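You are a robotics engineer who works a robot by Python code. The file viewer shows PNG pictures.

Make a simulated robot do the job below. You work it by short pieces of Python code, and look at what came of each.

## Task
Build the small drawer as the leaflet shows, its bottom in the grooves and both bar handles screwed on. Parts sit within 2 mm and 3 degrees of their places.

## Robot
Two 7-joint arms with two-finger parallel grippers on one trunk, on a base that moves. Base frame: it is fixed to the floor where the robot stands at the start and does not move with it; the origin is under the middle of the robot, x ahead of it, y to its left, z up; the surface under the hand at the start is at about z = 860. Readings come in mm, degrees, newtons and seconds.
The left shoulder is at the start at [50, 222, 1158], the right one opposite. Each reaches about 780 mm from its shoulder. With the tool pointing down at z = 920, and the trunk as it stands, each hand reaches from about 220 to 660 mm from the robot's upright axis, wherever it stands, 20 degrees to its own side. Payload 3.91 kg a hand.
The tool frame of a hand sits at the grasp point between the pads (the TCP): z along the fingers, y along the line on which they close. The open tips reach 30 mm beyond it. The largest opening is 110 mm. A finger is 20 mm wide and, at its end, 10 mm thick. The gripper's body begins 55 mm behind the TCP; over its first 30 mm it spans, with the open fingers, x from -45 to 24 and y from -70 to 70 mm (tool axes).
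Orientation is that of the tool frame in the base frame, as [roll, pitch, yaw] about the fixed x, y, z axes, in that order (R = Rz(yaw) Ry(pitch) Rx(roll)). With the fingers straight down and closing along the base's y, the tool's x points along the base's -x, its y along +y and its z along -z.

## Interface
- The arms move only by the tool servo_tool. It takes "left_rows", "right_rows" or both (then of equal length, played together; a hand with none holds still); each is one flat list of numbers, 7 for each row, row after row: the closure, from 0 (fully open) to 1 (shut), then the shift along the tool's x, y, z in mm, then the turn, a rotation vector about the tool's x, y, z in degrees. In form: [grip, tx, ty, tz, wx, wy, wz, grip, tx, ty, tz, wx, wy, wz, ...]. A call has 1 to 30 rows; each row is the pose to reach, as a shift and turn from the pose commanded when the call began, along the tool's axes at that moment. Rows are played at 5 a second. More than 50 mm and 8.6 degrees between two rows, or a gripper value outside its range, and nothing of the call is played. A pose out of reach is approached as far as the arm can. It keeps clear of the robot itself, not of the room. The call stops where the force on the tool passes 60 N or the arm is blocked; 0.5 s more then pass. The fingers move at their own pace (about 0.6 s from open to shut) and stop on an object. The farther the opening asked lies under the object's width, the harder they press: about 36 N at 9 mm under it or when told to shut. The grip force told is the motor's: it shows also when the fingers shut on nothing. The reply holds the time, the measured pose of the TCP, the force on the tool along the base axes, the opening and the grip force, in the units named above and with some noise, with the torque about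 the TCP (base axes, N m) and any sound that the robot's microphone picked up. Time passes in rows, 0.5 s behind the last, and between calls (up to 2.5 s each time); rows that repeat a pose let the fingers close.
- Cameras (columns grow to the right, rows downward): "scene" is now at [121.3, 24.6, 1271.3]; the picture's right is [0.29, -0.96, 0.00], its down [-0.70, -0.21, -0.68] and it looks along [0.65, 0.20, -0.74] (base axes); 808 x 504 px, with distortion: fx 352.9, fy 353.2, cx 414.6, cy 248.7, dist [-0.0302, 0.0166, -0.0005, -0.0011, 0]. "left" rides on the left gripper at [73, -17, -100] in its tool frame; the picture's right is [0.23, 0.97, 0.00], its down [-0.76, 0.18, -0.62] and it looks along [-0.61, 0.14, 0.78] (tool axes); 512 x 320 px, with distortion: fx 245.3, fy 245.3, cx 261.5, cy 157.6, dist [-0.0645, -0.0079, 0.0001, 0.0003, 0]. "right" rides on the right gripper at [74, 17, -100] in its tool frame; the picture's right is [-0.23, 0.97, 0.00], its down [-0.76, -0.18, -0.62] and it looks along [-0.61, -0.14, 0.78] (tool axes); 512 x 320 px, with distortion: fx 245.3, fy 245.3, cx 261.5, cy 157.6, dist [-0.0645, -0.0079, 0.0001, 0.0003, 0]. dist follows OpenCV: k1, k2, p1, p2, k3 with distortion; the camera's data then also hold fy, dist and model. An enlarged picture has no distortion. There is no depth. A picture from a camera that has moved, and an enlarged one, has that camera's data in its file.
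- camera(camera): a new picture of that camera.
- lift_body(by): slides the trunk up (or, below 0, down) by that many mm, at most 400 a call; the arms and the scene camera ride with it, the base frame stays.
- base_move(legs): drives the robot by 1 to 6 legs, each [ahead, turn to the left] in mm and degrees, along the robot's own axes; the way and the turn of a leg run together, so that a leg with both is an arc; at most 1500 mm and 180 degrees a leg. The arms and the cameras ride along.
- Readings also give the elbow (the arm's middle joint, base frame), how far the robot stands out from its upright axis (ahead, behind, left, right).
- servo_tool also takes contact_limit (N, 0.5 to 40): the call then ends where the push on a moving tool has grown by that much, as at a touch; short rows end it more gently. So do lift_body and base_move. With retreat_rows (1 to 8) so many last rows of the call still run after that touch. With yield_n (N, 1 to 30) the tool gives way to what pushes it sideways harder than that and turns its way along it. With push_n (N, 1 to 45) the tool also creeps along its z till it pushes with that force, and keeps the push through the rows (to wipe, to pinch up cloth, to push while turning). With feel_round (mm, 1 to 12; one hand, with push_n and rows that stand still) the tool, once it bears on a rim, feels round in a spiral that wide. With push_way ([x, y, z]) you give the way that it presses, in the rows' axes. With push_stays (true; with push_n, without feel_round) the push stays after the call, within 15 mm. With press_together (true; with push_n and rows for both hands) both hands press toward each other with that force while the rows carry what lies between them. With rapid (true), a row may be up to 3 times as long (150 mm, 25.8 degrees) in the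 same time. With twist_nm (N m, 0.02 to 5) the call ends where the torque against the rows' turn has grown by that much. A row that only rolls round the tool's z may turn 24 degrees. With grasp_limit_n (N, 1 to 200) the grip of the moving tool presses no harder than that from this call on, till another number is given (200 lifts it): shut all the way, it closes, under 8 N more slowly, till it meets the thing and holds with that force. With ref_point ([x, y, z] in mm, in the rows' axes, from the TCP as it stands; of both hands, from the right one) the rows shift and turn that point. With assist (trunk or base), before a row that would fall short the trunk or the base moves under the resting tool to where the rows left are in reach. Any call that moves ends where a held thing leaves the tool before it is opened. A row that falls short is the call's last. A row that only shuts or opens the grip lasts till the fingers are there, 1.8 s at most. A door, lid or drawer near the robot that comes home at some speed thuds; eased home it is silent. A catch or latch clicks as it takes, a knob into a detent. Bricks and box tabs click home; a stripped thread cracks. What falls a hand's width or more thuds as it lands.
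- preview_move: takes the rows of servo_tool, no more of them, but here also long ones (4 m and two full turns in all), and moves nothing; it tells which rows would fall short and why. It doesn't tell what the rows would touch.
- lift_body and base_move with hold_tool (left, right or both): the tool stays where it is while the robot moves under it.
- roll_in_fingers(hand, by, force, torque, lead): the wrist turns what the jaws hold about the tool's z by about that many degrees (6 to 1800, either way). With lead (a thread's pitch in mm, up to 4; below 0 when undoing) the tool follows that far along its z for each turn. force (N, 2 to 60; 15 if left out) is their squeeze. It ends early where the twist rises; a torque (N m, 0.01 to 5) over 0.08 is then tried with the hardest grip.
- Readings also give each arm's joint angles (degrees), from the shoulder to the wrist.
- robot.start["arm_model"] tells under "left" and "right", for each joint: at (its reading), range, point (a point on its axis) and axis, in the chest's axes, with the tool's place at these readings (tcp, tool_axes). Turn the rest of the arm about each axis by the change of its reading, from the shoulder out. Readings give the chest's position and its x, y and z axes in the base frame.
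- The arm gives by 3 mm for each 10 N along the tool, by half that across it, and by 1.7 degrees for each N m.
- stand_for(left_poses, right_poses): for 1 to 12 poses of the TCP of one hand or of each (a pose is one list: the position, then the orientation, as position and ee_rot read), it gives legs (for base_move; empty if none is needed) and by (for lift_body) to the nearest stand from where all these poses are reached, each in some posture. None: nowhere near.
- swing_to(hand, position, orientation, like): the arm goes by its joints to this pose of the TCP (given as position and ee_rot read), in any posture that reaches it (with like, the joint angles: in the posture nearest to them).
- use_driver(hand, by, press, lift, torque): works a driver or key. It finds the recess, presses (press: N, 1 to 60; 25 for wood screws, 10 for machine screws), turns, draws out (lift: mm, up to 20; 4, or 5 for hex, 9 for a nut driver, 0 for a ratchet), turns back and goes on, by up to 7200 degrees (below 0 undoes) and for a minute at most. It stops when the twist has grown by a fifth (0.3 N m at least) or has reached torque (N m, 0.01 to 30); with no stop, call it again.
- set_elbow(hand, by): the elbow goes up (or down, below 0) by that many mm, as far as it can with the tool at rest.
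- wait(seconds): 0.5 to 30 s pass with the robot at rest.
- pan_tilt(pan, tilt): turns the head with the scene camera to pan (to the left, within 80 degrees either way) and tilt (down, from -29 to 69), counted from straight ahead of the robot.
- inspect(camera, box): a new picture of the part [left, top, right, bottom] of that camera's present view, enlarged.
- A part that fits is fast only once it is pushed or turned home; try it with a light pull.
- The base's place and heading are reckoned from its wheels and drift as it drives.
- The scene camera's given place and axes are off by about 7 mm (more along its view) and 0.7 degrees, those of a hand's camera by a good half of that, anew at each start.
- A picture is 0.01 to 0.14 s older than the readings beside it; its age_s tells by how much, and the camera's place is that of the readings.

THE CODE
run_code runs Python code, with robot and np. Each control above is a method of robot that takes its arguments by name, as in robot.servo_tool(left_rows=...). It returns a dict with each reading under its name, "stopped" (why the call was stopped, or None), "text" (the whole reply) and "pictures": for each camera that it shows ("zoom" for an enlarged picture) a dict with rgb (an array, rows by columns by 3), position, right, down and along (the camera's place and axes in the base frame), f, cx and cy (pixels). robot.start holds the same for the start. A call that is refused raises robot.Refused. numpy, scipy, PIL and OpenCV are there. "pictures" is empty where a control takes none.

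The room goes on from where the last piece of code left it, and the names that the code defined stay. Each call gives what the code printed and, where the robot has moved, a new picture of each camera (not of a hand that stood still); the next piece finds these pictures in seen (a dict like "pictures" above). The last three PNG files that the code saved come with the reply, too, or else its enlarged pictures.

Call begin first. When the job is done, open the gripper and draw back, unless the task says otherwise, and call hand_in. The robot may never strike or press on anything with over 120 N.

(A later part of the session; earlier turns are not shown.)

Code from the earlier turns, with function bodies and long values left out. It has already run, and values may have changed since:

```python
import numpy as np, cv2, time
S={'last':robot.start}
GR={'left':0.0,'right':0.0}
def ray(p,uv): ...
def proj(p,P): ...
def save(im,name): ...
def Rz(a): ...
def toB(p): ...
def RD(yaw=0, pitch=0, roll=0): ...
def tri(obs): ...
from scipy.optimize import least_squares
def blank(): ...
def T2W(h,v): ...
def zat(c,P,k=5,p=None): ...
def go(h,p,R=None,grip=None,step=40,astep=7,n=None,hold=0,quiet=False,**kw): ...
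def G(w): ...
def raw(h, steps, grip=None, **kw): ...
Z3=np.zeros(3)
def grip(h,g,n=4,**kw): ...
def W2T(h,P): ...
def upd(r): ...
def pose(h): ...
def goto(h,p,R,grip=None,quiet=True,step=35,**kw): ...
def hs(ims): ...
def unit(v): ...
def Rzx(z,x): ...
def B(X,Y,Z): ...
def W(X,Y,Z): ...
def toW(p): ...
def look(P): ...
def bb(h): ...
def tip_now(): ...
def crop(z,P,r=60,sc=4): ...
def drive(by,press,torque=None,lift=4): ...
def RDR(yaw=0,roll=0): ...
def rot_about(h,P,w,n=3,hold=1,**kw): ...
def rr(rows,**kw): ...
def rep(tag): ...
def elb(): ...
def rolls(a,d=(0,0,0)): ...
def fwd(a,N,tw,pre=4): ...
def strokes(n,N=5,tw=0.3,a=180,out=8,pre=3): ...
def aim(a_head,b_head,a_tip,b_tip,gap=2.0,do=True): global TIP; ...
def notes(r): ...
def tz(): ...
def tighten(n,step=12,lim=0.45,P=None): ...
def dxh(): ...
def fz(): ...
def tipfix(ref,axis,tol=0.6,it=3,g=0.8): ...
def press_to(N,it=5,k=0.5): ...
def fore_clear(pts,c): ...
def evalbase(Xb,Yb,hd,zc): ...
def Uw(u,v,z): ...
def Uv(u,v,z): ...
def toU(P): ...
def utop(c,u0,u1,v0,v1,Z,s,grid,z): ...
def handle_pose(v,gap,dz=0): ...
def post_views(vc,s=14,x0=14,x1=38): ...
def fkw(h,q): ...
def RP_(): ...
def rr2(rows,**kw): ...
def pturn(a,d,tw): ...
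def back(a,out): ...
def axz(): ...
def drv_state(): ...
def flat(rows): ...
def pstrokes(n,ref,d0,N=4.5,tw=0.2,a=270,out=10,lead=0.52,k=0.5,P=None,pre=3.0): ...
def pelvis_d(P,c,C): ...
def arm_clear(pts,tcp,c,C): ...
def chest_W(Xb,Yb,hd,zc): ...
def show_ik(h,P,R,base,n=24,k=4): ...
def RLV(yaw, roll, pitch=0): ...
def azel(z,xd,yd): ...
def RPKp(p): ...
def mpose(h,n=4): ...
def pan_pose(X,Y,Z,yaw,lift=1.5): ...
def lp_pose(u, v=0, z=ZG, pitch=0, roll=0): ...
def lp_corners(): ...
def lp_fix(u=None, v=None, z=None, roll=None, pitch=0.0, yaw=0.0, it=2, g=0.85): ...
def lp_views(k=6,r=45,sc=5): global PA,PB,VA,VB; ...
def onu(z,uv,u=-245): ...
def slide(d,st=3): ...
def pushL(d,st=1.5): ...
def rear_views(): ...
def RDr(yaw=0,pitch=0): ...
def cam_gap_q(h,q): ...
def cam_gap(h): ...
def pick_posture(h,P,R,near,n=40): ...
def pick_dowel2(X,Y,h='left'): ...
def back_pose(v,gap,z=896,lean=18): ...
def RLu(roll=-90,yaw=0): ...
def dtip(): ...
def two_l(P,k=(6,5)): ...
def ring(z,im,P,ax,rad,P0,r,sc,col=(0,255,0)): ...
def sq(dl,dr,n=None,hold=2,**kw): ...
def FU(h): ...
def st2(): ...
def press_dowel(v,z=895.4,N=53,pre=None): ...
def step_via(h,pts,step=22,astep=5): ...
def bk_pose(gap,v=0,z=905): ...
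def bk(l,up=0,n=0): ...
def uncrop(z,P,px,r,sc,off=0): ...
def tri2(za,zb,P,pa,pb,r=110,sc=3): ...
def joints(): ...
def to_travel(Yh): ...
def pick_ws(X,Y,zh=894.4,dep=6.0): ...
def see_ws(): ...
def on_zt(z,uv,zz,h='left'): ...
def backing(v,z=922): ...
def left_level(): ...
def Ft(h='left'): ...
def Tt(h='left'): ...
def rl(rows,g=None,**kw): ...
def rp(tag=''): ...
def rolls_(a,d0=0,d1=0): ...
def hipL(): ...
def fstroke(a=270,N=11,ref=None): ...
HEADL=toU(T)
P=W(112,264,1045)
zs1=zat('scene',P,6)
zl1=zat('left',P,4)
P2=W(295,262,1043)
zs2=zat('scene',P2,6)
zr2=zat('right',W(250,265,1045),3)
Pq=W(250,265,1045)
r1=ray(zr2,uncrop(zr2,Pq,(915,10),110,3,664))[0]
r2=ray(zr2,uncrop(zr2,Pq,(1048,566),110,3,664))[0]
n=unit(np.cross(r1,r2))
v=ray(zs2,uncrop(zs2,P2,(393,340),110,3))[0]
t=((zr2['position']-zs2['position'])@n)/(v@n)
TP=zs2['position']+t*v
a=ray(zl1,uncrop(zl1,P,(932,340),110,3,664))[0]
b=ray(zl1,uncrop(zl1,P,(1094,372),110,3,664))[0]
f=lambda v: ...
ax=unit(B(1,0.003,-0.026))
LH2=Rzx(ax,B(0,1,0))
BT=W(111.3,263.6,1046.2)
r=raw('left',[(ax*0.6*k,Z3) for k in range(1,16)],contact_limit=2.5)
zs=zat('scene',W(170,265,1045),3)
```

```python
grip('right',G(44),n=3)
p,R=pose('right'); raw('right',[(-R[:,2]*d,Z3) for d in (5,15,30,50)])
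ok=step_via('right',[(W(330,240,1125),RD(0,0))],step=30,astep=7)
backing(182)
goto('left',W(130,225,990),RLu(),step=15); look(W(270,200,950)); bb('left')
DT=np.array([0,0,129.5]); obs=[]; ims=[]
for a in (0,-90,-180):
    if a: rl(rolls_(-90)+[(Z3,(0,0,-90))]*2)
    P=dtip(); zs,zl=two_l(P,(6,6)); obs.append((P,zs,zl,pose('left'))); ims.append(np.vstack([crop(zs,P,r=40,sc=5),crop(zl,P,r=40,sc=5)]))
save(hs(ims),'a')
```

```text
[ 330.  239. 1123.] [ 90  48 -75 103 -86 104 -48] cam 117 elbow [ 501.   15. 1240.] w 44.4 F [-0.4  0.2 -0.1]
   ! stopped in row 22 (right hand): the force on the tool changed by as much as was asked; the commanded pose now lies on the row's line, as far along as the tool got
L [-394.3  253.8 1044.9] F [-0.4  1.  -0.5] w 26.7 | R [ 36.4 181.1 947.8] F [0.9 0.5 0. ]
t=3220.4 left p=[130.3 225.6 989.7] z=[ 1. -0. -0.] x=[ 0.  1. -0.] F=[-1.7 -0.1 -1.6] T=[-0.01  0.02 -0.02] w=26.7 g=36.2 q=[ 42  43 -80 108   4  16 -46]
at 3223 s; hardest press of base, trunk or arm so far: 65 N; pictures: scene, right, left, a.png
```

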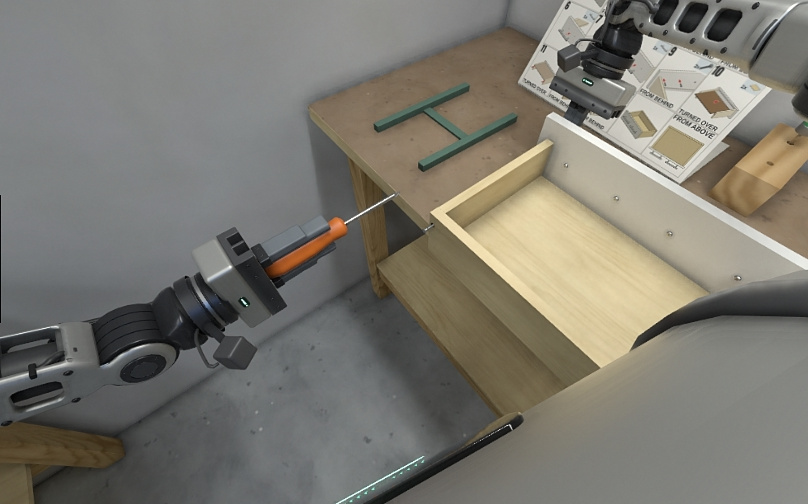

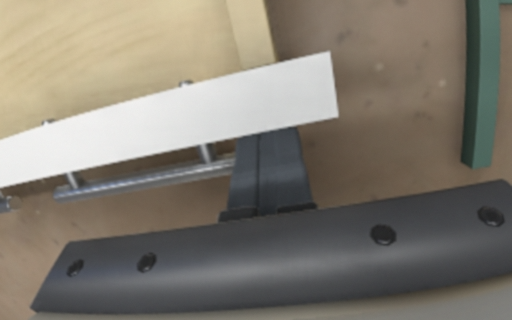

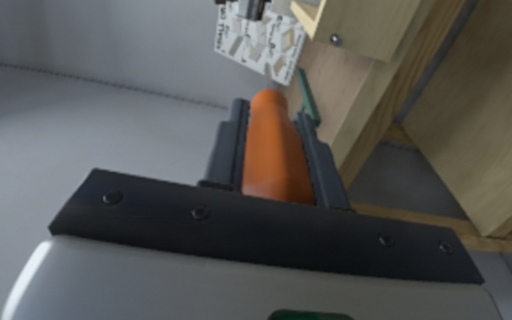

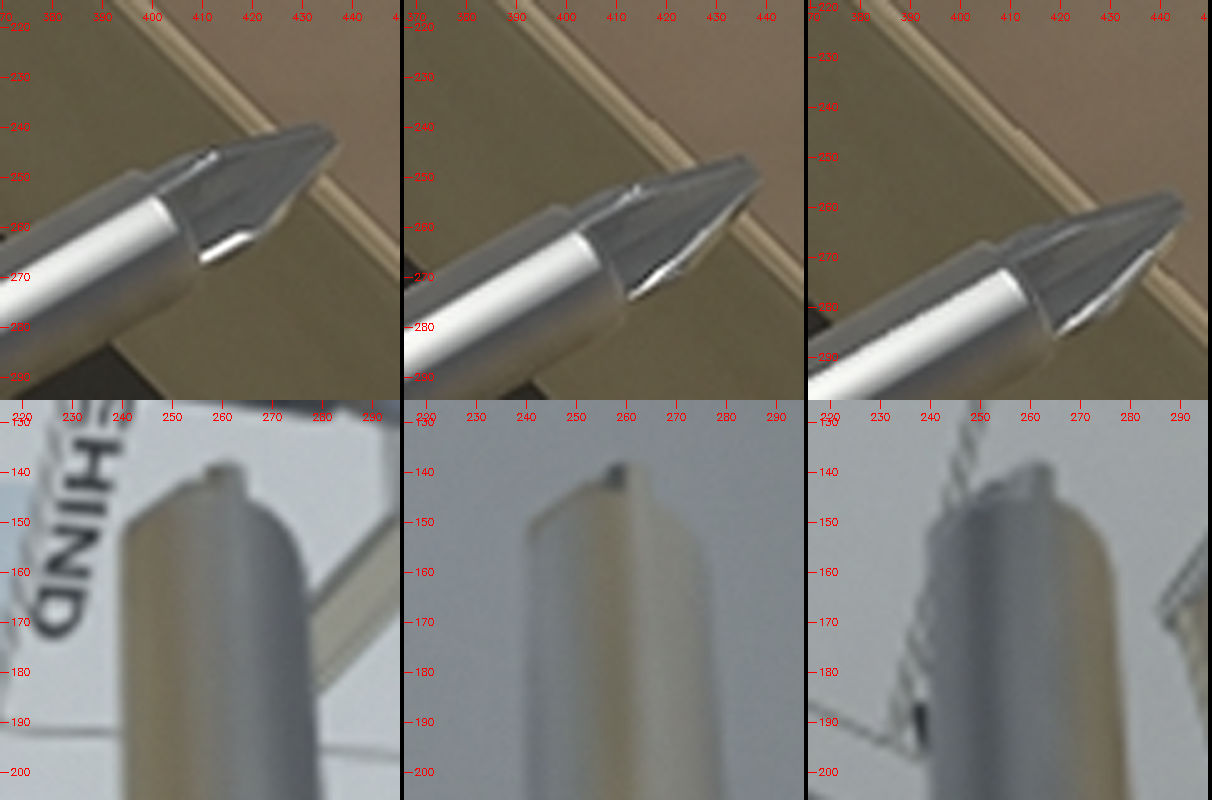

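```python
px=[(329,132),(751-404,165),(1179-808,201)]
def res_(x):
    r=[]
    for (P,zs,zl,(p,R)),q in zip(obs,px):
        u=np.array(uncrop(zs,P,q,40,5)); r+=list((proj(zs,p+R@x[:3])+x[3:5]-u)/4)
    r+=list(x[3:5]/4/4)
    return r
s=least_squares(res_,[0,0,137,0,0]); print(s.x.round(2),np.round(s.fun,2))
P,zs,zl,(p,R)=obs[-1]
for zz in (124,126,128): print('shaft end',on_zt(zl,(258,164),zz))
print(proj(zl,T2W('left',s.x[:3])))
# shaft centre line y
print(on_zt(zl,(259.5,200),110),on_zt(zl,(259.5,200),105)); blank()
```

```text
[  1.29   1.08 136.64   4.05   7.02] [ 0.18 -0.13 -0.26  0.2   0.01 -0.18  0.25  0.44]
shaft end [  2.02  -0.32 124.  ]
shaft end [  1.39  -0.14 126.  ]
shaft end [  0.77   0.05 128.  ]
[264.43 144.65]
[  1.4  -0.1 110. ] [  3.09  -0.59 105.  ]
at 3223 s; hardest press of base, trunk or arm so far: 65 N; pictures: none, as the robot has not moved
```

```python
DT=np.array([1.1,0.1,137.0])
R0=RLu()@Rz(-180)
goto('left',Uw(HEADL[0]-30,HEADL[1],HEADL[2]+5)-R0@DT,R0,step=15)
goto('left',Uw(HEADL[0]-7,HEADL[1],HEADL[2])-R0@DT,R0,step=6); rp(); bb('left'); print('hip',hipL())
P=dtip()+Uv(3,0,0); zs,zl=two_l(P,(6,6))
save(hs([crop(zs,P,r=60,sc=5),crop(zl,P,r=60,sc=5)]),'a'); print(proj(zs,dtip()),proj(zl,dtip()))
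```

```text
pt [-282.4  181.8  927.5] Ft [0.5 1.5 0.6] Tt [-0.   -0.   -0.01] w 26.7 q7 79 R [ 0.2  0.3 -0.6]
t=3227.0 left p=[140.8 192.3 927.2] z=[ 1. -0.  0.] x=[-0. -1.  0.] F=[ 0.6 -0.5 -1.5] T=[-0.01  0.    0.  ] w=26.7 g=36.5 q=[  59   35 -115  101   64   33   79]
hip 178
[399.6 261.4] [258.76 174.17]
at 3227 s; hardest press of base, trunk or arm so far: 65 N; pictures: scene, left, a.png
```

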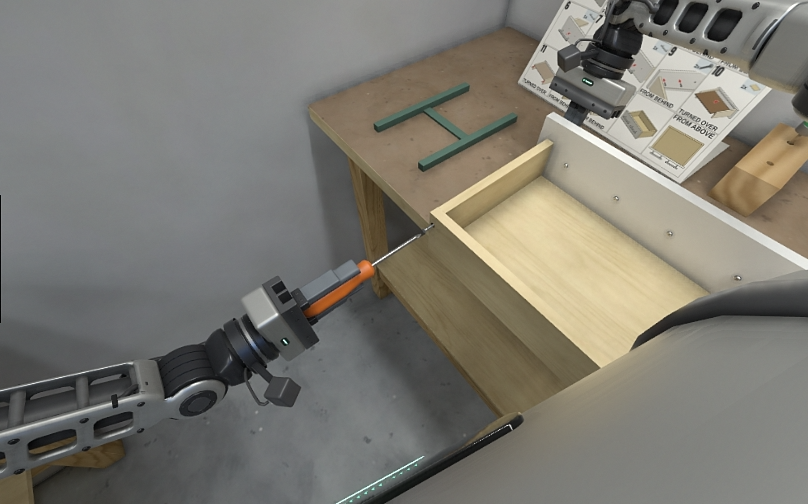

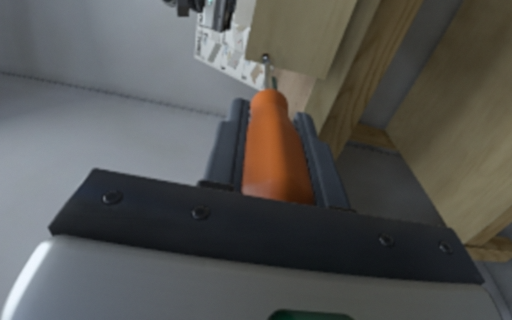

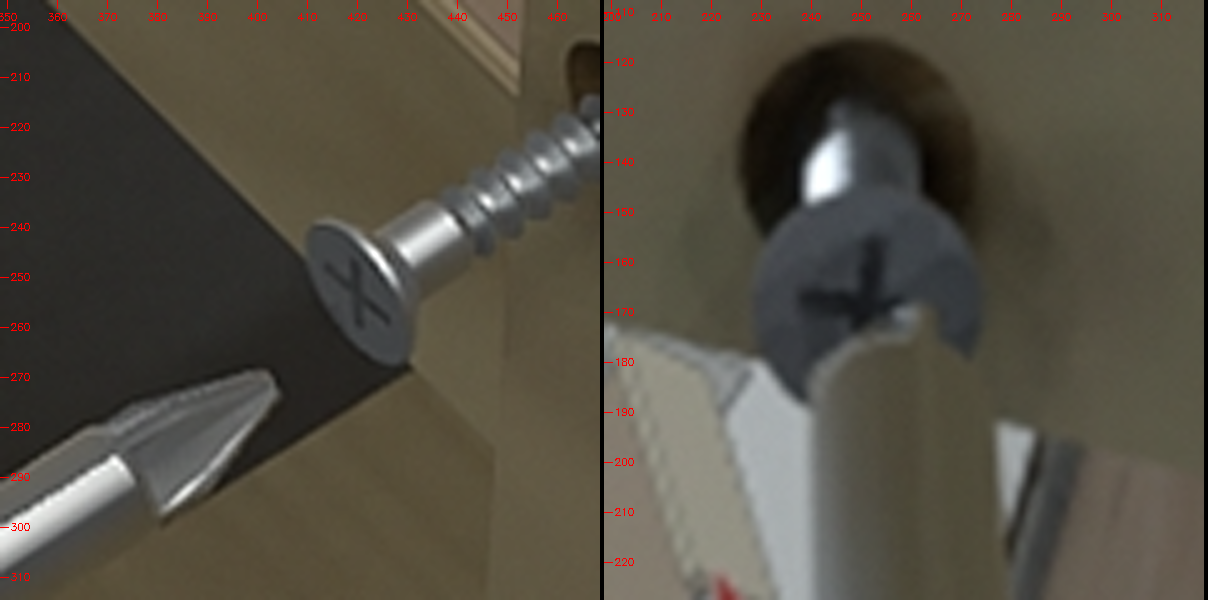

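```python
def aimL(P,zs,zl,hs_,hl,ts,r=60,sc=5,gap=1.5,do=True):
    H=tri([(zs,uncrop(zs,P,hs_,r,sc)),(zl,uncrop(zl,P,hl,r,sc,2*r*sc+4))]); T=tri([(zs,uncrop(zs,P,ts,r,sc)),(zl,proj(zl,dtip()))])
    dd=toU(H)-toU(T); ref=dtip()+(H-T); print('head',toU(H).round(1),'tip',toU(T).round(1),dd.round(2),'ref',toU(ref).round(1))
    if do:
        d=Uv(dd[0]-gap,dd[1],dd[2]); raw('left',[(d*min(i+1,3)/3,Z3) for i in range(5)]); rp()
    return ref
REF=aimL(P,zs,zl,(356,293),(868,302),(274,382))
P=dtip()+Uv(1,0,0); zs,zl=two_l(P,(6,6))
save(hs([crop(zs,P,r=60,sc=5),crop(zl,P,r=60,sc=5)]),'a')
```

```text
head [-277.4  181.6  928.1] tip [-283.3  180.5  927.2] [5.92 1.1  0.93] ref [-276.4  182.9  928.5]
 pt [-277.8  183.   928.8] Ft [-0.7  0.6 -0.2] Tt [-0.04  0.03  0.01] w 26.7 q7 79 R [-0.1  0.2  0.4]
at 3228 s; hardest press of base, trunk or arm so far: 65 N; pictures: scene, left, a.png
```

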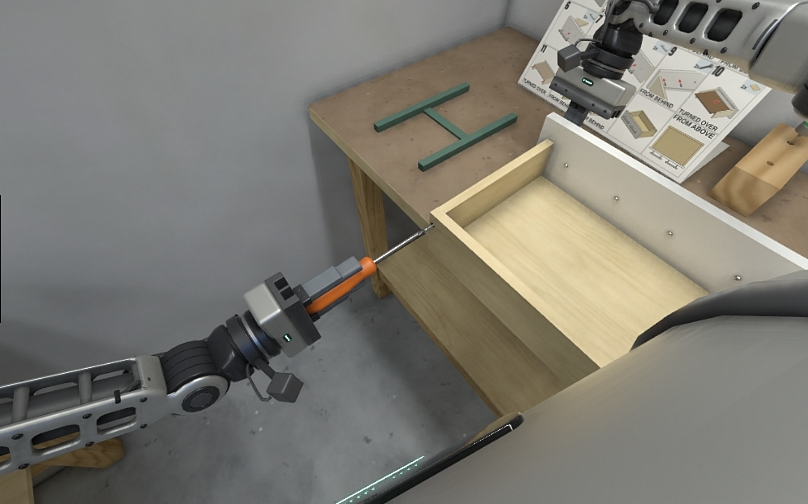

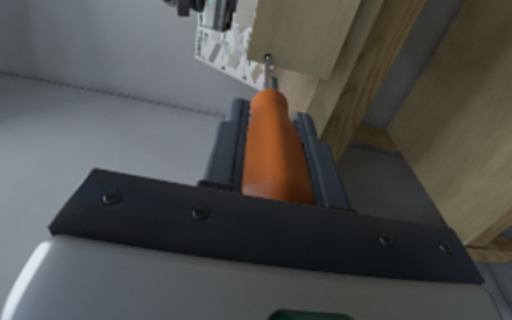

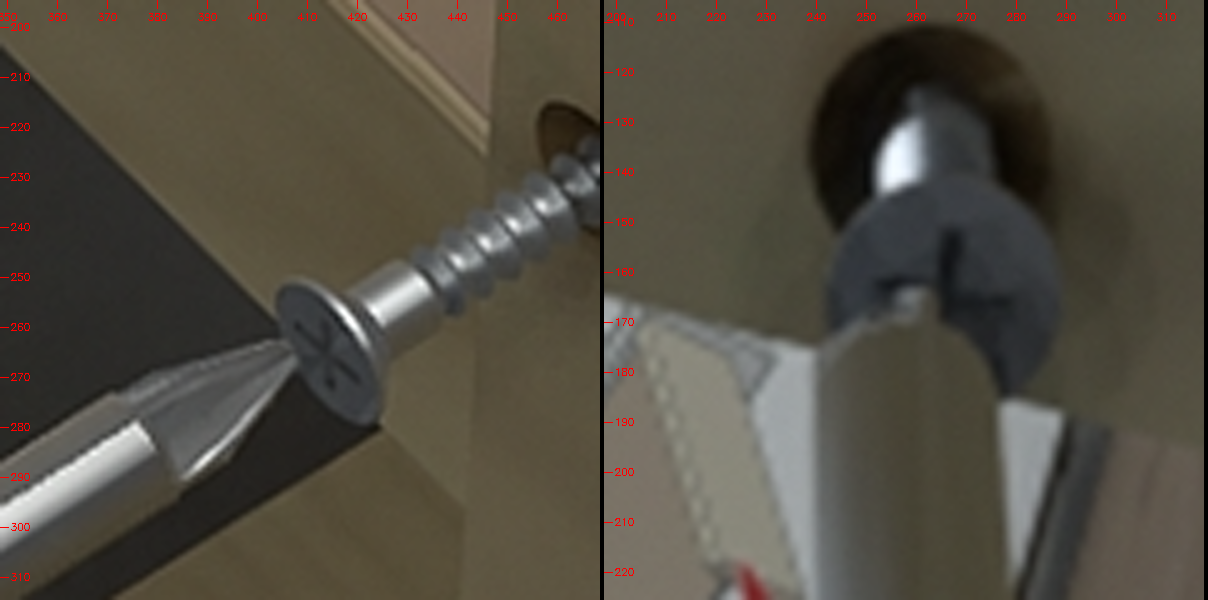

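```python
REF=aimL(P,zs,zl,(326,353),(945,293),(294,346),gap=1.2)
r=raw('left',[(Uv(0.6*k,0,0),Z3) for k in range(1,13)],contact_limit=4); rp()
P=dtip(); zs,zl=two_l(P,(6,6))
save(hs([crop(zs,P,r=60,sc=5),crop(zl,P,r=60,sc=5)]),'a')
```

```text
head [-277.   181.7  927.4] tip [-278.6  182.2  928.6] [ 1.53 -0.52 -1.18] ref [-276.2  182.5  927.6]
 pt [-277.5  182.7  927.8] Ft [-0.1  1.   0.5] Tt [-0.01  0.01 -0.01] w 26.7 q7 79 R [ 0.7  0.4 -0.7]
   ! stopped in row 11 (left hand): the force on the tool changed by as much as was asked; the commanded pose now lies on the row's line, as far along as the tool got
 pt [-274.3  183.   927.3] Ft [-0.2  0.3 -0.8] Tt [ 0.06  0.05 -0.03] w 26.7 q7 78 R [0.3 0.4 0.6]
at 3232 s; hardest press of base, trunk or arm so far: 65 N; pictures: scene, left, a.png
```

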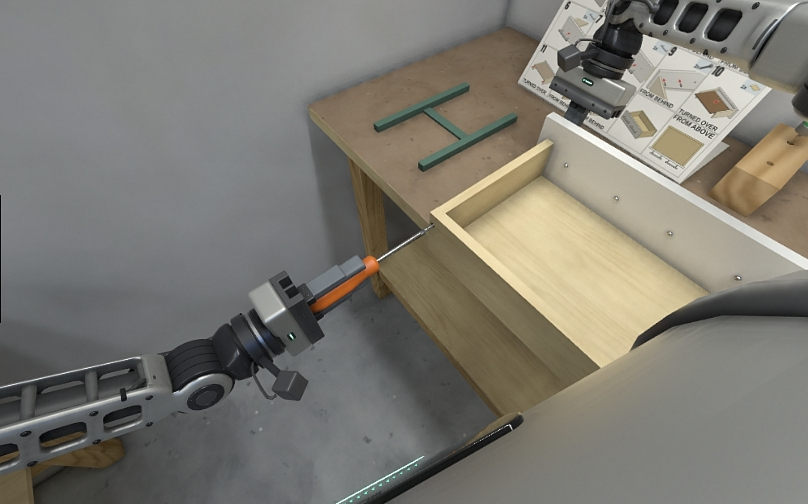

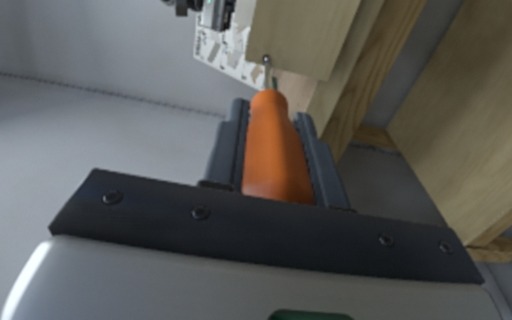

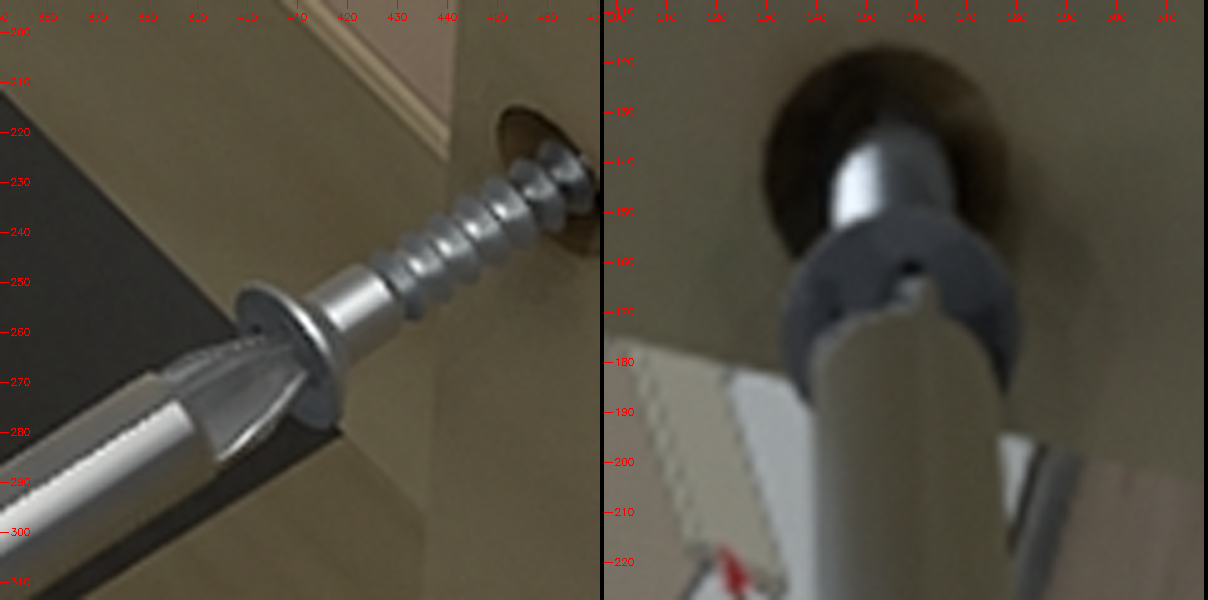

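```python
def rl2(rows,**kw):
    try: return rl(rows,ref_point=[float(DT[0]),float(DT[1]),0.0],**kw)
    except robot.Refused as e:
        print('refused',e); raise
def sqq(dl,dr,n=3,hold=1,**kw):
    a={}
    for h,d in (('left',dl),('right',dr)):
        R0_=pose(h)[1]; rows=[]
        for i in list(range(1,n+1))+[n]*hold: rows+=[GR[h],*(R0_.T@np.array(d,float)*i/n),0,0,0]
        a[h+'_rows']=[float(x) for x in rows]
    r=upd(robot.servo_tool(**a,**kw)); notes(r); return r
PITCH=1.75
def turn(a,tw=None,hold=2):
    kw={} if tw is None else {'twist_nm':tw}
    return rl2(rolls_(a,0,PITCH*a/360)+[((0,0,PITCH*a/360),(0,0,a))]*hold,**kw)
def hv(r=45,sc=4):
    P=dtip()+Uv(3,0,0); return crop(zat('scene',P,6),P,r=r,sc=sc)
ims=[]
sqq(Uv(5.5,0,0),Uv(-4.5,0,-0.4)); rp('press'); ims.append(hv())
for i in range(3):
    r=turn(90,0.6); rp('turn'); ims.append(hv())
    if r['stopped']: break
print(np.round(S['st']['left_joint angles']),hipL()); save(hs(ims),'a')
```

```text
press pt [-273.9  182.9  926.8] Ft [  0.9  -0.3 -13.4] Tt [ 0.22  0.09 -0.05] w 26.7 q7 78 R [ 9.   0.2 -0.4]
turn pt [-273.4  182.1  927.6] Ft [ -1.9  -1.  -11.9] Tt [ 0.09 -0.24 -0.06] w 26.7 q7 3 R [10.4 -0.1 -0.2]
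turn pt [-273.1  183.1  927.2] Ft [ -1.8   1.2 -13.8] Tt [-0.23 -0.24 -0.  ] w 26.7 q7 -56 R [10.2  0.1  0.2]
turn pt [-271.6  183.7  927.3] Ft [  1.6   0.3 -12. ] Tt [-0.12  0.26 -0.12] w 26.7 q7 -117 R [10.5 -0.3 -0.2]
[  20.   32.  -64.  100.  -31.   21. -117.] 121
at 3237 s; hardest press of base, trunk or arm so far: 65 N; pictures: scene, left, a.png
```

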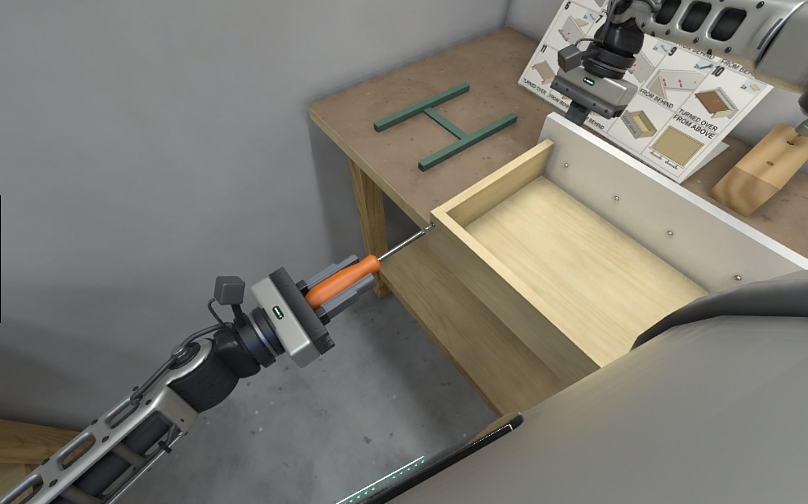

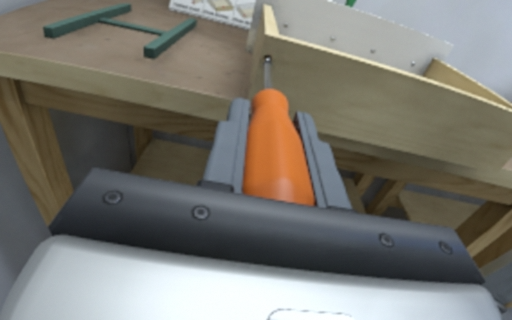

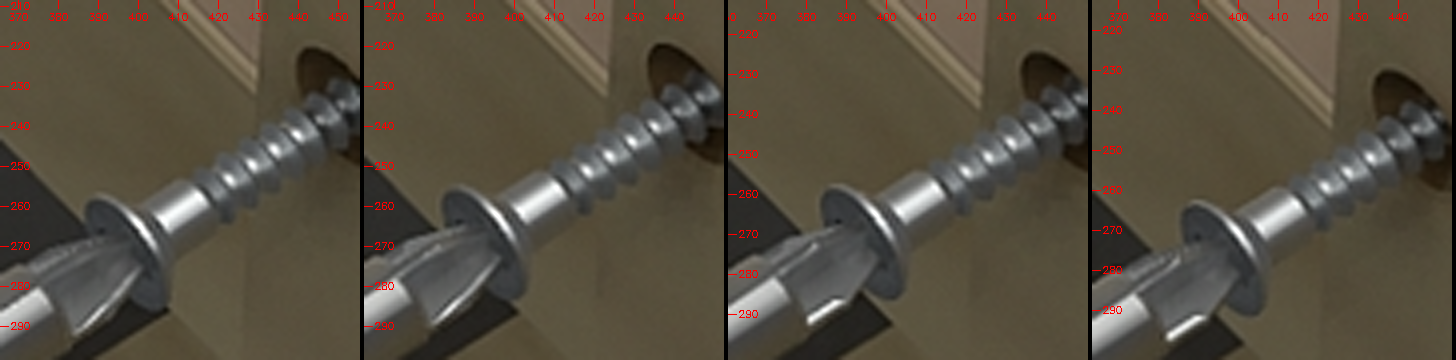

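```python
ST={'ref':np.array([183.0,927.3]),'pl':5.5,'pr':4.5,'n':1}
def tipfixL(tol=0.55,it=3):
    for i in range(it):
        t=toU(dtip()); e=ST['ref']-t[1:]
        if np.linalg.norm(e)<tol: break
        raw('left',[(Uv(0,*(e*0.8)),Z3)]*2)
def release(a=270,out=6.0):
    sqq(Uv(-ST['pl'],0,0),Uv(ST['pr'],0,0.09*ST['pr']),n=2,hold=0)
    rl2([((0,0,-out*0.7),Z3),((0,0,-out),Z3)]+rolls_(-a,-out,-out)+[((0,0,-out),(0,0,-a))])
def engage(N,out=6.0):
    t=toU(dtip()); e=ST['ref']-t[1:]
    raw('left',[(Uv(2.0,*(e*0.8)),Z3)]*2); tipfixL()
    raw('left',[(Uv((out-2)*k,0,0),Z3) for k in (0.35,0.7,1,1)]); f0=-Ft()[2]; u0=toU(dtip())
    ST['pl']=float(np.clip((N-f0)*0.41,1,13)); fr=FU('right')[0]; ST['pr']=float(np.clip((N-2.5-fr)*0.42,0,12))
    sqq(Uv(ST['pl'],0,0),Uv(-ST['pr'],0,-0.09*ST['pr']),n=3,hold=1)
    return f0,u0
def strokesL(n,N=14,a=270,tw=0.45,stop_u=None):
    ims=[]
    for i in range(n):
        release(a); f0,u0=engage(N); f1=-Ft()[2]; u1=toU(dtip()); im=hv(40,3)
        r=turn(a,tw); f2=-Ft()[2]; u2=toU(dtip()); ST['n']+=1
        print(f"#{ST['n']} in {u0.round(1)} f0={f0:.1f} press u={u1[0]:.1f} f={f1:.1f} | end {u2.round(1)} f={f2:.1f} tz={Tt()[2]:.2f} R={FU('right')[0]:.1f} Ru={toU(pose('right')[0])[0]:.1f} w={S['st']['left_gripper_width']} hip={hipL()}")
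        ims.append(np.vstack([im,hv(40,3)]))
        if r['stopped'] or f2<N*0.4 or (stop_u is not None and u2[0]>stop_u): break
        ST['pl']=float(np.clip(f2*0.41,1,13)); ST['pr']=float(np.clip((FU('right')[0]-1.5)*0.42,0,12))
    return hs(ims)
save(strokesL(3),'a')
```

```text
#2 in [-272.7  182.4  927.5] f0=0.9 press u=-272.1 f=10.0 | end [-270.7  182.9  927.1] f=7.3 tz=-0.18 R=8.7 Ru=36.7 w=26.7 hip=119
#3 in [-270.8  182.9  927.5] f0=3.8 press u=-270.8 f=12.3 | end [-268.7  182.9  927.3] f=13.1 tz=-0.15 R=10.6 Ru=36.7 w=26.7 hip=120
#4 in [-269.2  182.9  927.1] f0=-0.9 press u=-269.0 f=14.3 | end [-266.4  183.2  927.4] f=13.8 tz=-0.23 R=10.7 Ru=37.6 w=26.7 hip=118
at 3267 s; hardest press of base, trunk or arm so far: 65 N; pictures: scene, left, a.png
```

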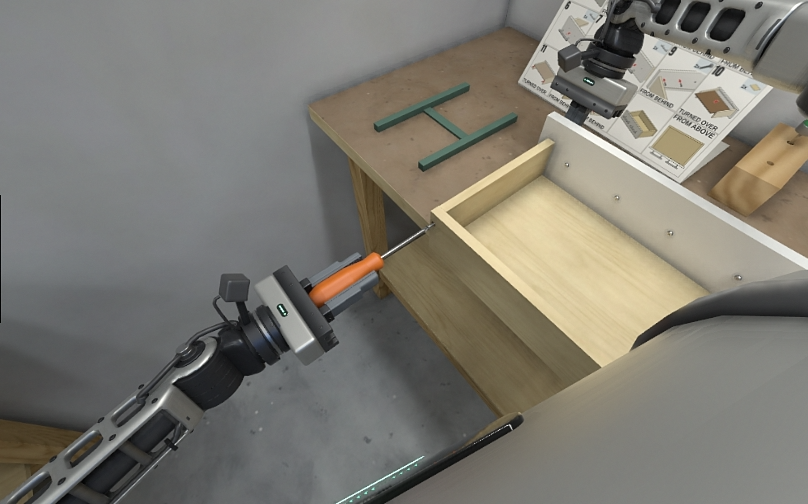

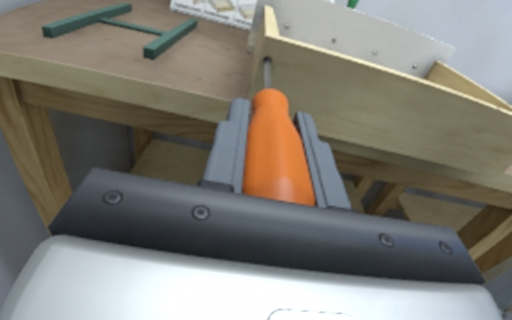

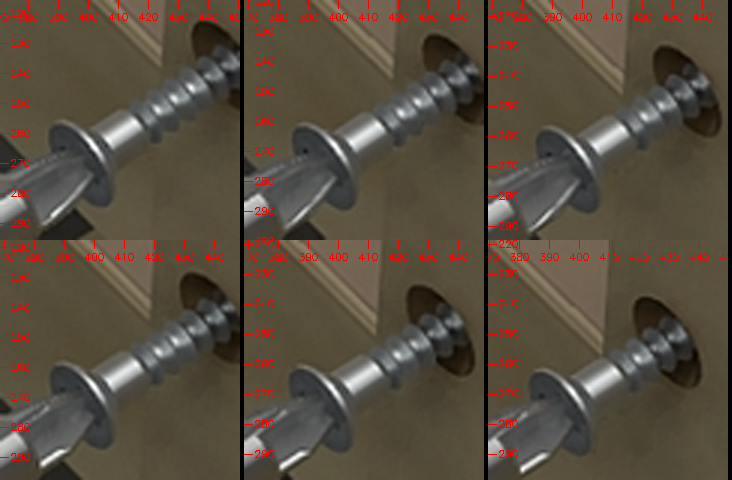

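```python
save(strokesL(4,N=20,tw=0.65),'a')
```

```text
#5 in [-268.2  182.2  927.5] f0=-0.1 press u=-267.1 f=18.8 | end [-265.1  183.8  927.4] f=21.2 tz=-0.25 R=17.9 Ru=36.6 w=26.7 hip=119
#6 in [-266.   183.3  927.3] f0=0.1 press u=-266.2 f=17.7 | end [-263.9  183.4  928.7] f=19.0 tz=-0.23 R=16.1 Ru=37.6 w=26.7 hip=119
#7 in [-264.5  182.7  927.6] f0=0.0 press u=-263.9 f=19.1 | end [-262.2  182.7  927.5] f=20.9 tz=-0.32 R=16.0 Ru=37.5 w=26.7 hip=119
#8 in [-264.   183.5  928.6] f0=0.6 press u=-262.5 f=15.8 | end [-261.2  184.2  928.3] f=17.6 tz=-0.36 R=15.2 Ru=37.4 w=26.7 hip=122
at 3311 s; hardest press of base, trunk or arm so far: 65 N; pictures: scene, left, a.png
```

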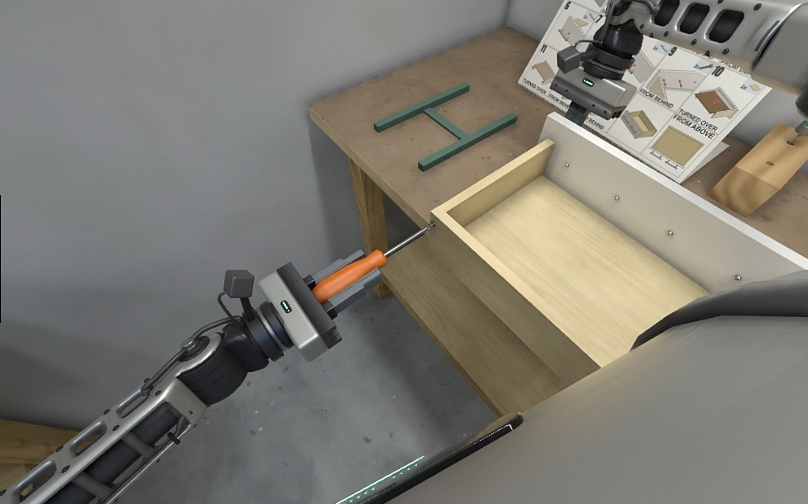

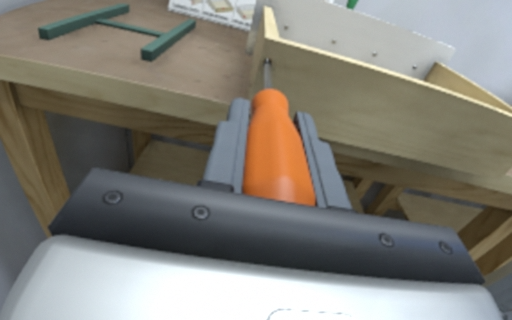

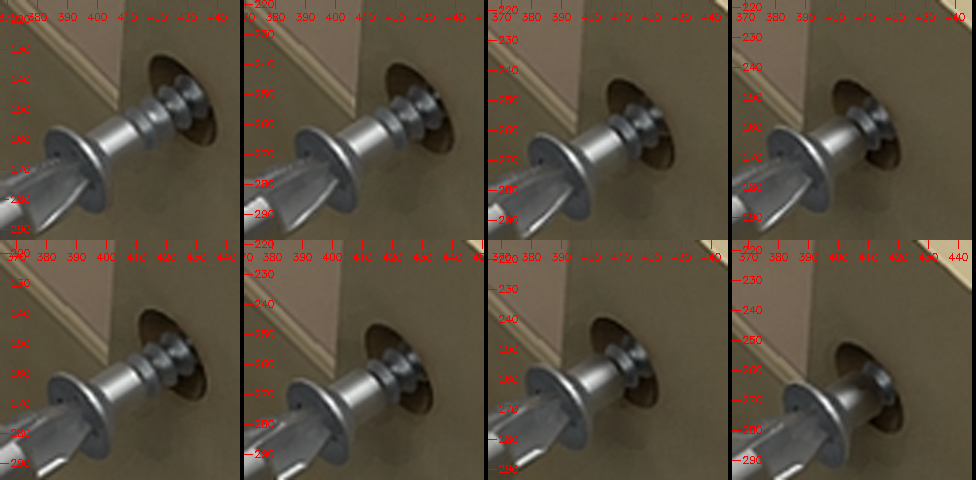

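```python
ST['ref']=np.array([183.2,927.5])
save(strokesL(3,N=25,tw=0.8),'a')
```

```text
#9 in [-262.5  183.   927.9] f0=0.9 press u=-261.7 f=23.0 | end [-260.3  184.6  928.2] f=20.7 tz=-0.30 R=19.9 Ru=37.4 w=26.7 hip=119
#10 in [-260.5  182.7  928. ] f0=4.4 press u=-259.1 f=22.4 | end [-257.2  184.4  927.8] f=20.8 tz=-0.44 R=19.5 Ru=37.9 w=26.7 hip=123
#11 in [-258.4  182.6  927.5] f0=-1.2 press u=-258.2 f=26.4 | end [-254.9  184.4  928.5] f=24.6 tz=-0.44 R=22.2 Ru=38.5 w=26.7 hip=121
at 3342 s; hardest press of base, trunk or arm so far: 65 N; pictures: scene, left, a.png
```

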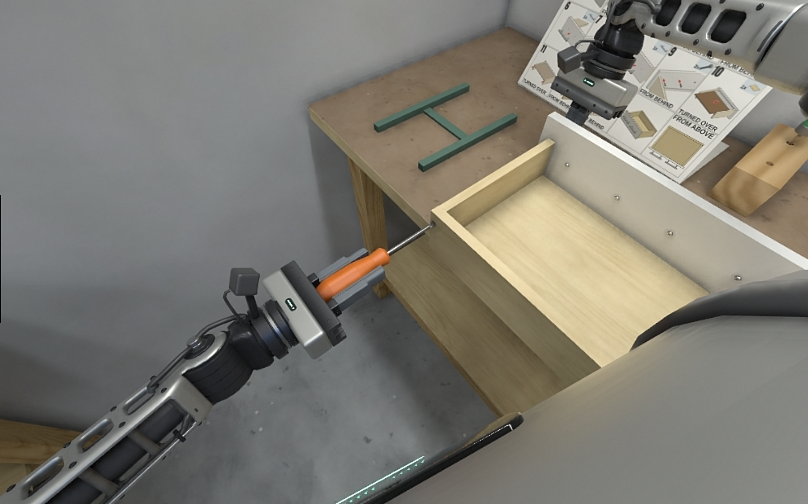

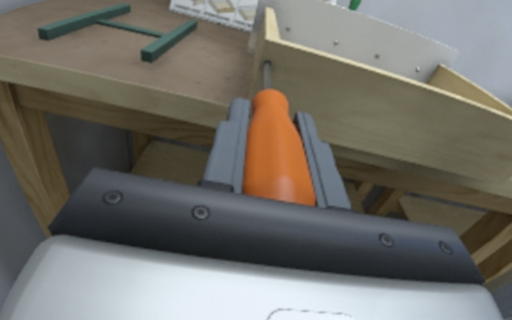

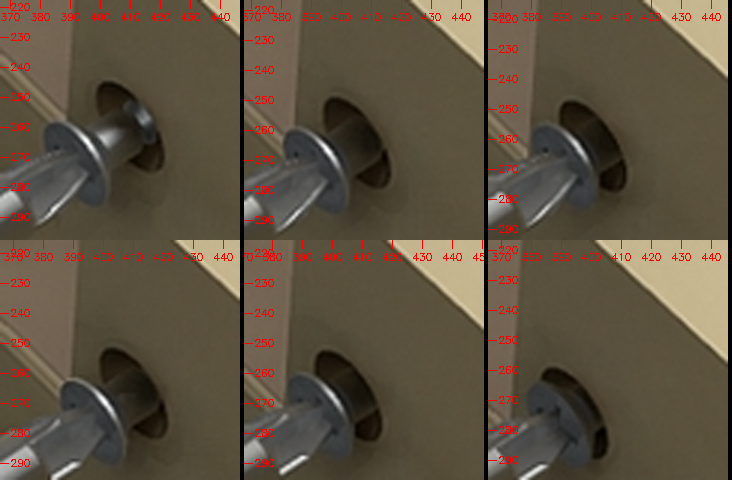

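```python
def tzm(): 
    return float(Tt()[2])
def finish(steps,lim=0.8):
    ims=[]; tot=0
    for a in steps:
        n=int(np.ceil(a/10)); r=rl2([((0,0,PITCH*a/360*k/n),(0,0,a*k/n)) for k in range(1,n+1)]+[((0,0,PITCH*a/360),(0,0,a))]*3); tot+=a
        print(tot,end=' '); rp()
        if tzm()<-lim or r['stopped'] or S['st']['left_gripper_width']>27.5: break
    return tot
ST['ref']=np.array([183.2,927.6])
release(); print(engage(29)); rp('press'); im0=hv()
tot=finish([60,45,30,30,30,25,25,25]); save(hs([im0,hv()]),'a')
```

```text
(np.float64(6.653080699625312), array([-256.44,  183.73,  927.05]))
press pt [-256.1  184.   927.3] Ft [  4.1  -0.5 -25.1] Tt [0.13 0.46 0.  ] w 26.7 q7 77 R [22.2 -0.8  0.7]
60  pt [-254.5  184.5  926.6] Ft [ -0.1  -1.4 -21.8] Tt [ 0.3  -0.08 -0.28] w 26.7 q7 23 R [23.2  0.3 -0.4]
105  pt [-254.3  183.9  927.5] Ft [ -0.6  -1.2 -22.1] Tt [ 0.25 -0.25 -0.41] w 26.7 q7 -11 R [23.1 -0.2 -1.1]
135  pt [-255.1  185.   927.3] Ft [ -1.2  -0.6 -23. ] Tt [ 0.03 -0.3  -0.41] w 26.7 q7 -33 R [22.8  0.3 -0.3]
165  pt [-254.3  185.6  926.7] Ft [ -1.7   0.6 -23.1] Tt [-0.11 -0.29 -0.38] w 26.9 q7 -52 R [22.1 -0.5  0.4]
195  pt [-255.   185.4  927.5] Ft [ -1.7   0.9 -22.5] Tt [-0.28 -0.25 -0.34] w 26.9 q7 -70 R [22.4 -0.2  0.5]
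220  pt [-254.7  185.6  928. ] Ft [ -1.9   2.4 -23.2] Tt [-0.4  -0.15 -0.43] w 26.9 q7 -85 R [22.6 -0.3 -0.3]
245  pt [-254.5  186.2  927.5] Ft [ -0.9   3.  -22.3] Tt [-0.4   0.03 -0.38] w 26.9 q7 -104 R [22.3 -0.1 -0.2]
270  pt [-254.5  186.8  928. ] Ft [  1.2   1.3 -21.7] Tt [-0.36  0.23 -0.44] w 26.9 q7 -119 R [23.5 -0.2  0.1]
at 3362 s; hardest press of base, trunk or arm so far: 65 N; pictures: scene, left, a.png
```

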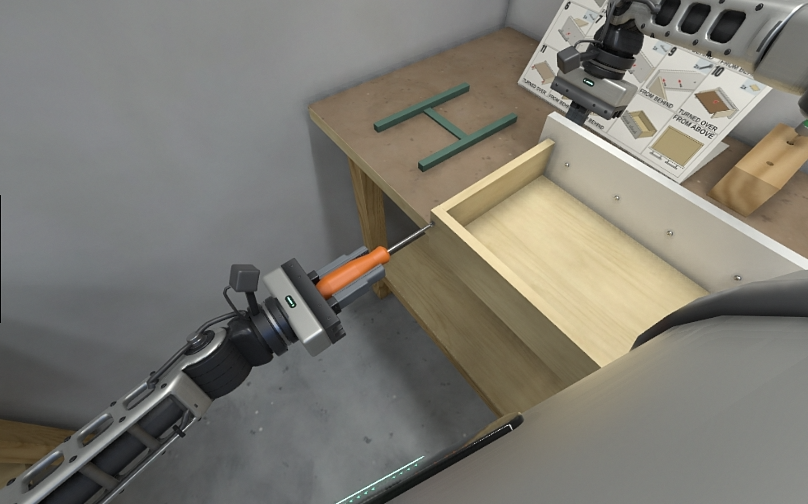

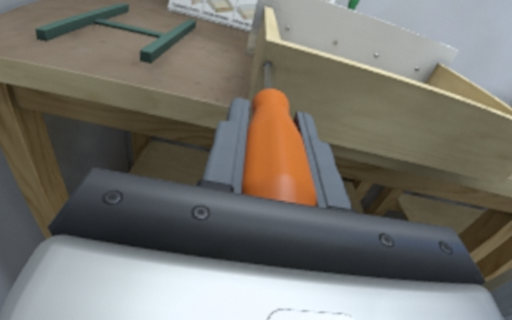

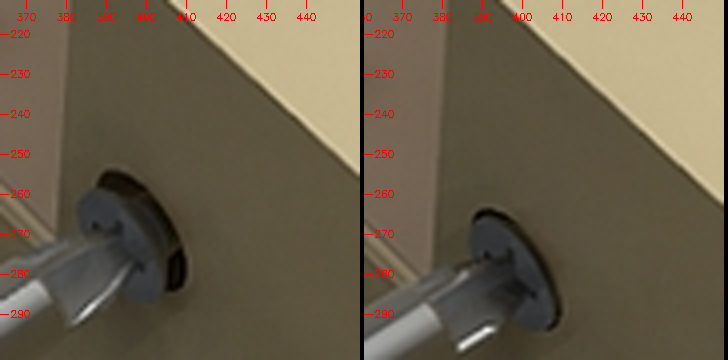

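```python
ST['pl']=22*0.41; ST['pr']=21*0.42
release(); rp()
P=dtip()+Uv(2,0,0); zs,zl=two_l(P,(6,6))
save(hs([crop(zs,P,r=60,sc=5),crop(zl,P,r=60,sc=5)]),'a'); print(proj(zs,dtip()),proj(zl,dtip()))
```

```text
pt [-260.9  185.1  927.3] Ft [0.6 0.5 0.3] Tt [ 0.03 -0.02  0.02] w 26.9 q7 76 R [ 4.2 -0.6 -0.4]
[404.77 258.07] [258.18 168.35]
at 3367 s; hardest press of base, trunk or arm so far: 65 N; pictures: scene, left, a.png
```

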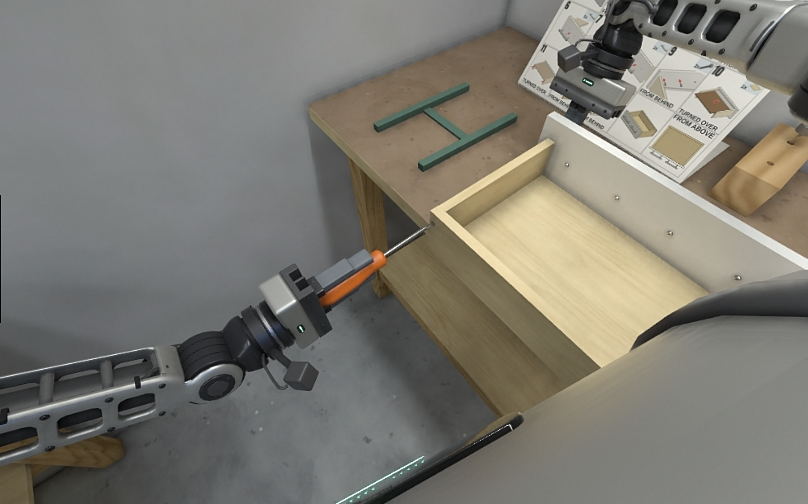

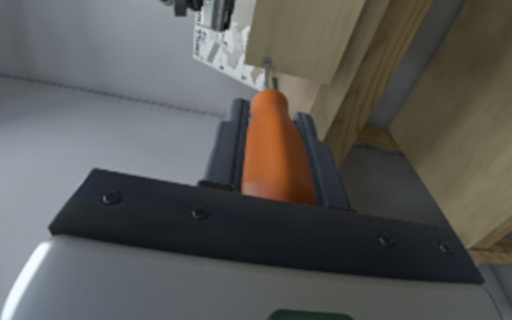

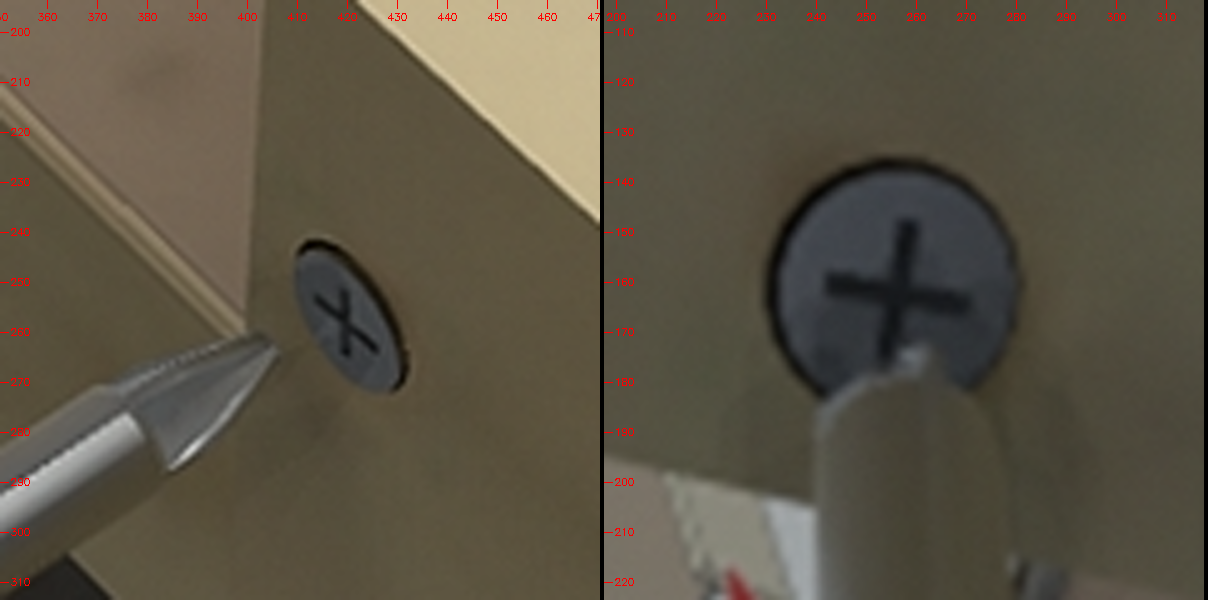

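```python
DT=np.array([-0.6,0.1,137.0]); print(proj(zl,dtip()))
REF=aimL(P,zs,zl,(347,321),(899,295),(274,341),do=False); ST['ref']=toU(REF)[1:]
print(engage(29,out=5.8)); rp('press'); im0=hv()
tot=finish([20]*8,lim=0.78); save(hs([im0,hv()]),'a')
```

```text
[255.58 178.72]
head [-257.9  184.1  927.1] tip [-261.4  185.6  926.9] [ 3.45 -1.43  0.19] ref [-257.5  185.3  927.4]
(np.float64(1.0142582872342598), array([-254.5,  185.9,  927.8]))
press pt [-254.1  185.9  927.2] Ft [  0.6  -3.6 -30.8] Tt [ 0.51  0.08 -0.02] w 26.9 q7 76 R [24.5 -0.6  0. ]
20  pt [-253.8  186.   927.5] Ft [  0.   -3.3 -28.7] Tt [ 0.54  0.01 -0.28] w 26.9 q7 58 R [25.  -0.5  0.5]
40  pt [-253.5  186.1  927.4] Ft [ -1.8  -1.5 -27. ] Tt [ 0.43 -0.28 -0.41] w 27.0 q7 40 R [25.3 -0.4  1. ]
60  pt [-253.4  186.4  927. ] Ft [ -2.7  -3.  -27.4] Tt [ 0.29 -0.42 -0.44] w 26.8 q7 23 R [25.6  0.1  0.4]
80  pt [-253.8  185.5  928.1] Ft [ -2.9  -0.8 -27.4] Tt [ 0.25 -0.46 -0.47] w 26.8 q7 7 R [24.7  0.7 -0.1]
100  pt [-253.8  184.8  927.5] Ft [ -3.2  -2.3 -28.3] Tt [ 0.17 -0.58 -0.47] w 26.8 q7 -8 R [24.8 -0.3  0.6]
120  pt [-253.4  185.8  925.8] Ft [ -1.7   0.  -26.8] Tt [-0.03 -0.41 -0.93] w 26.8 q7 -23 R [24.8 -0.3  1. ]
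at 3377 s; hardest press of base, trunk or arm so far: 65 N; pictures: scene, left, a.png
```

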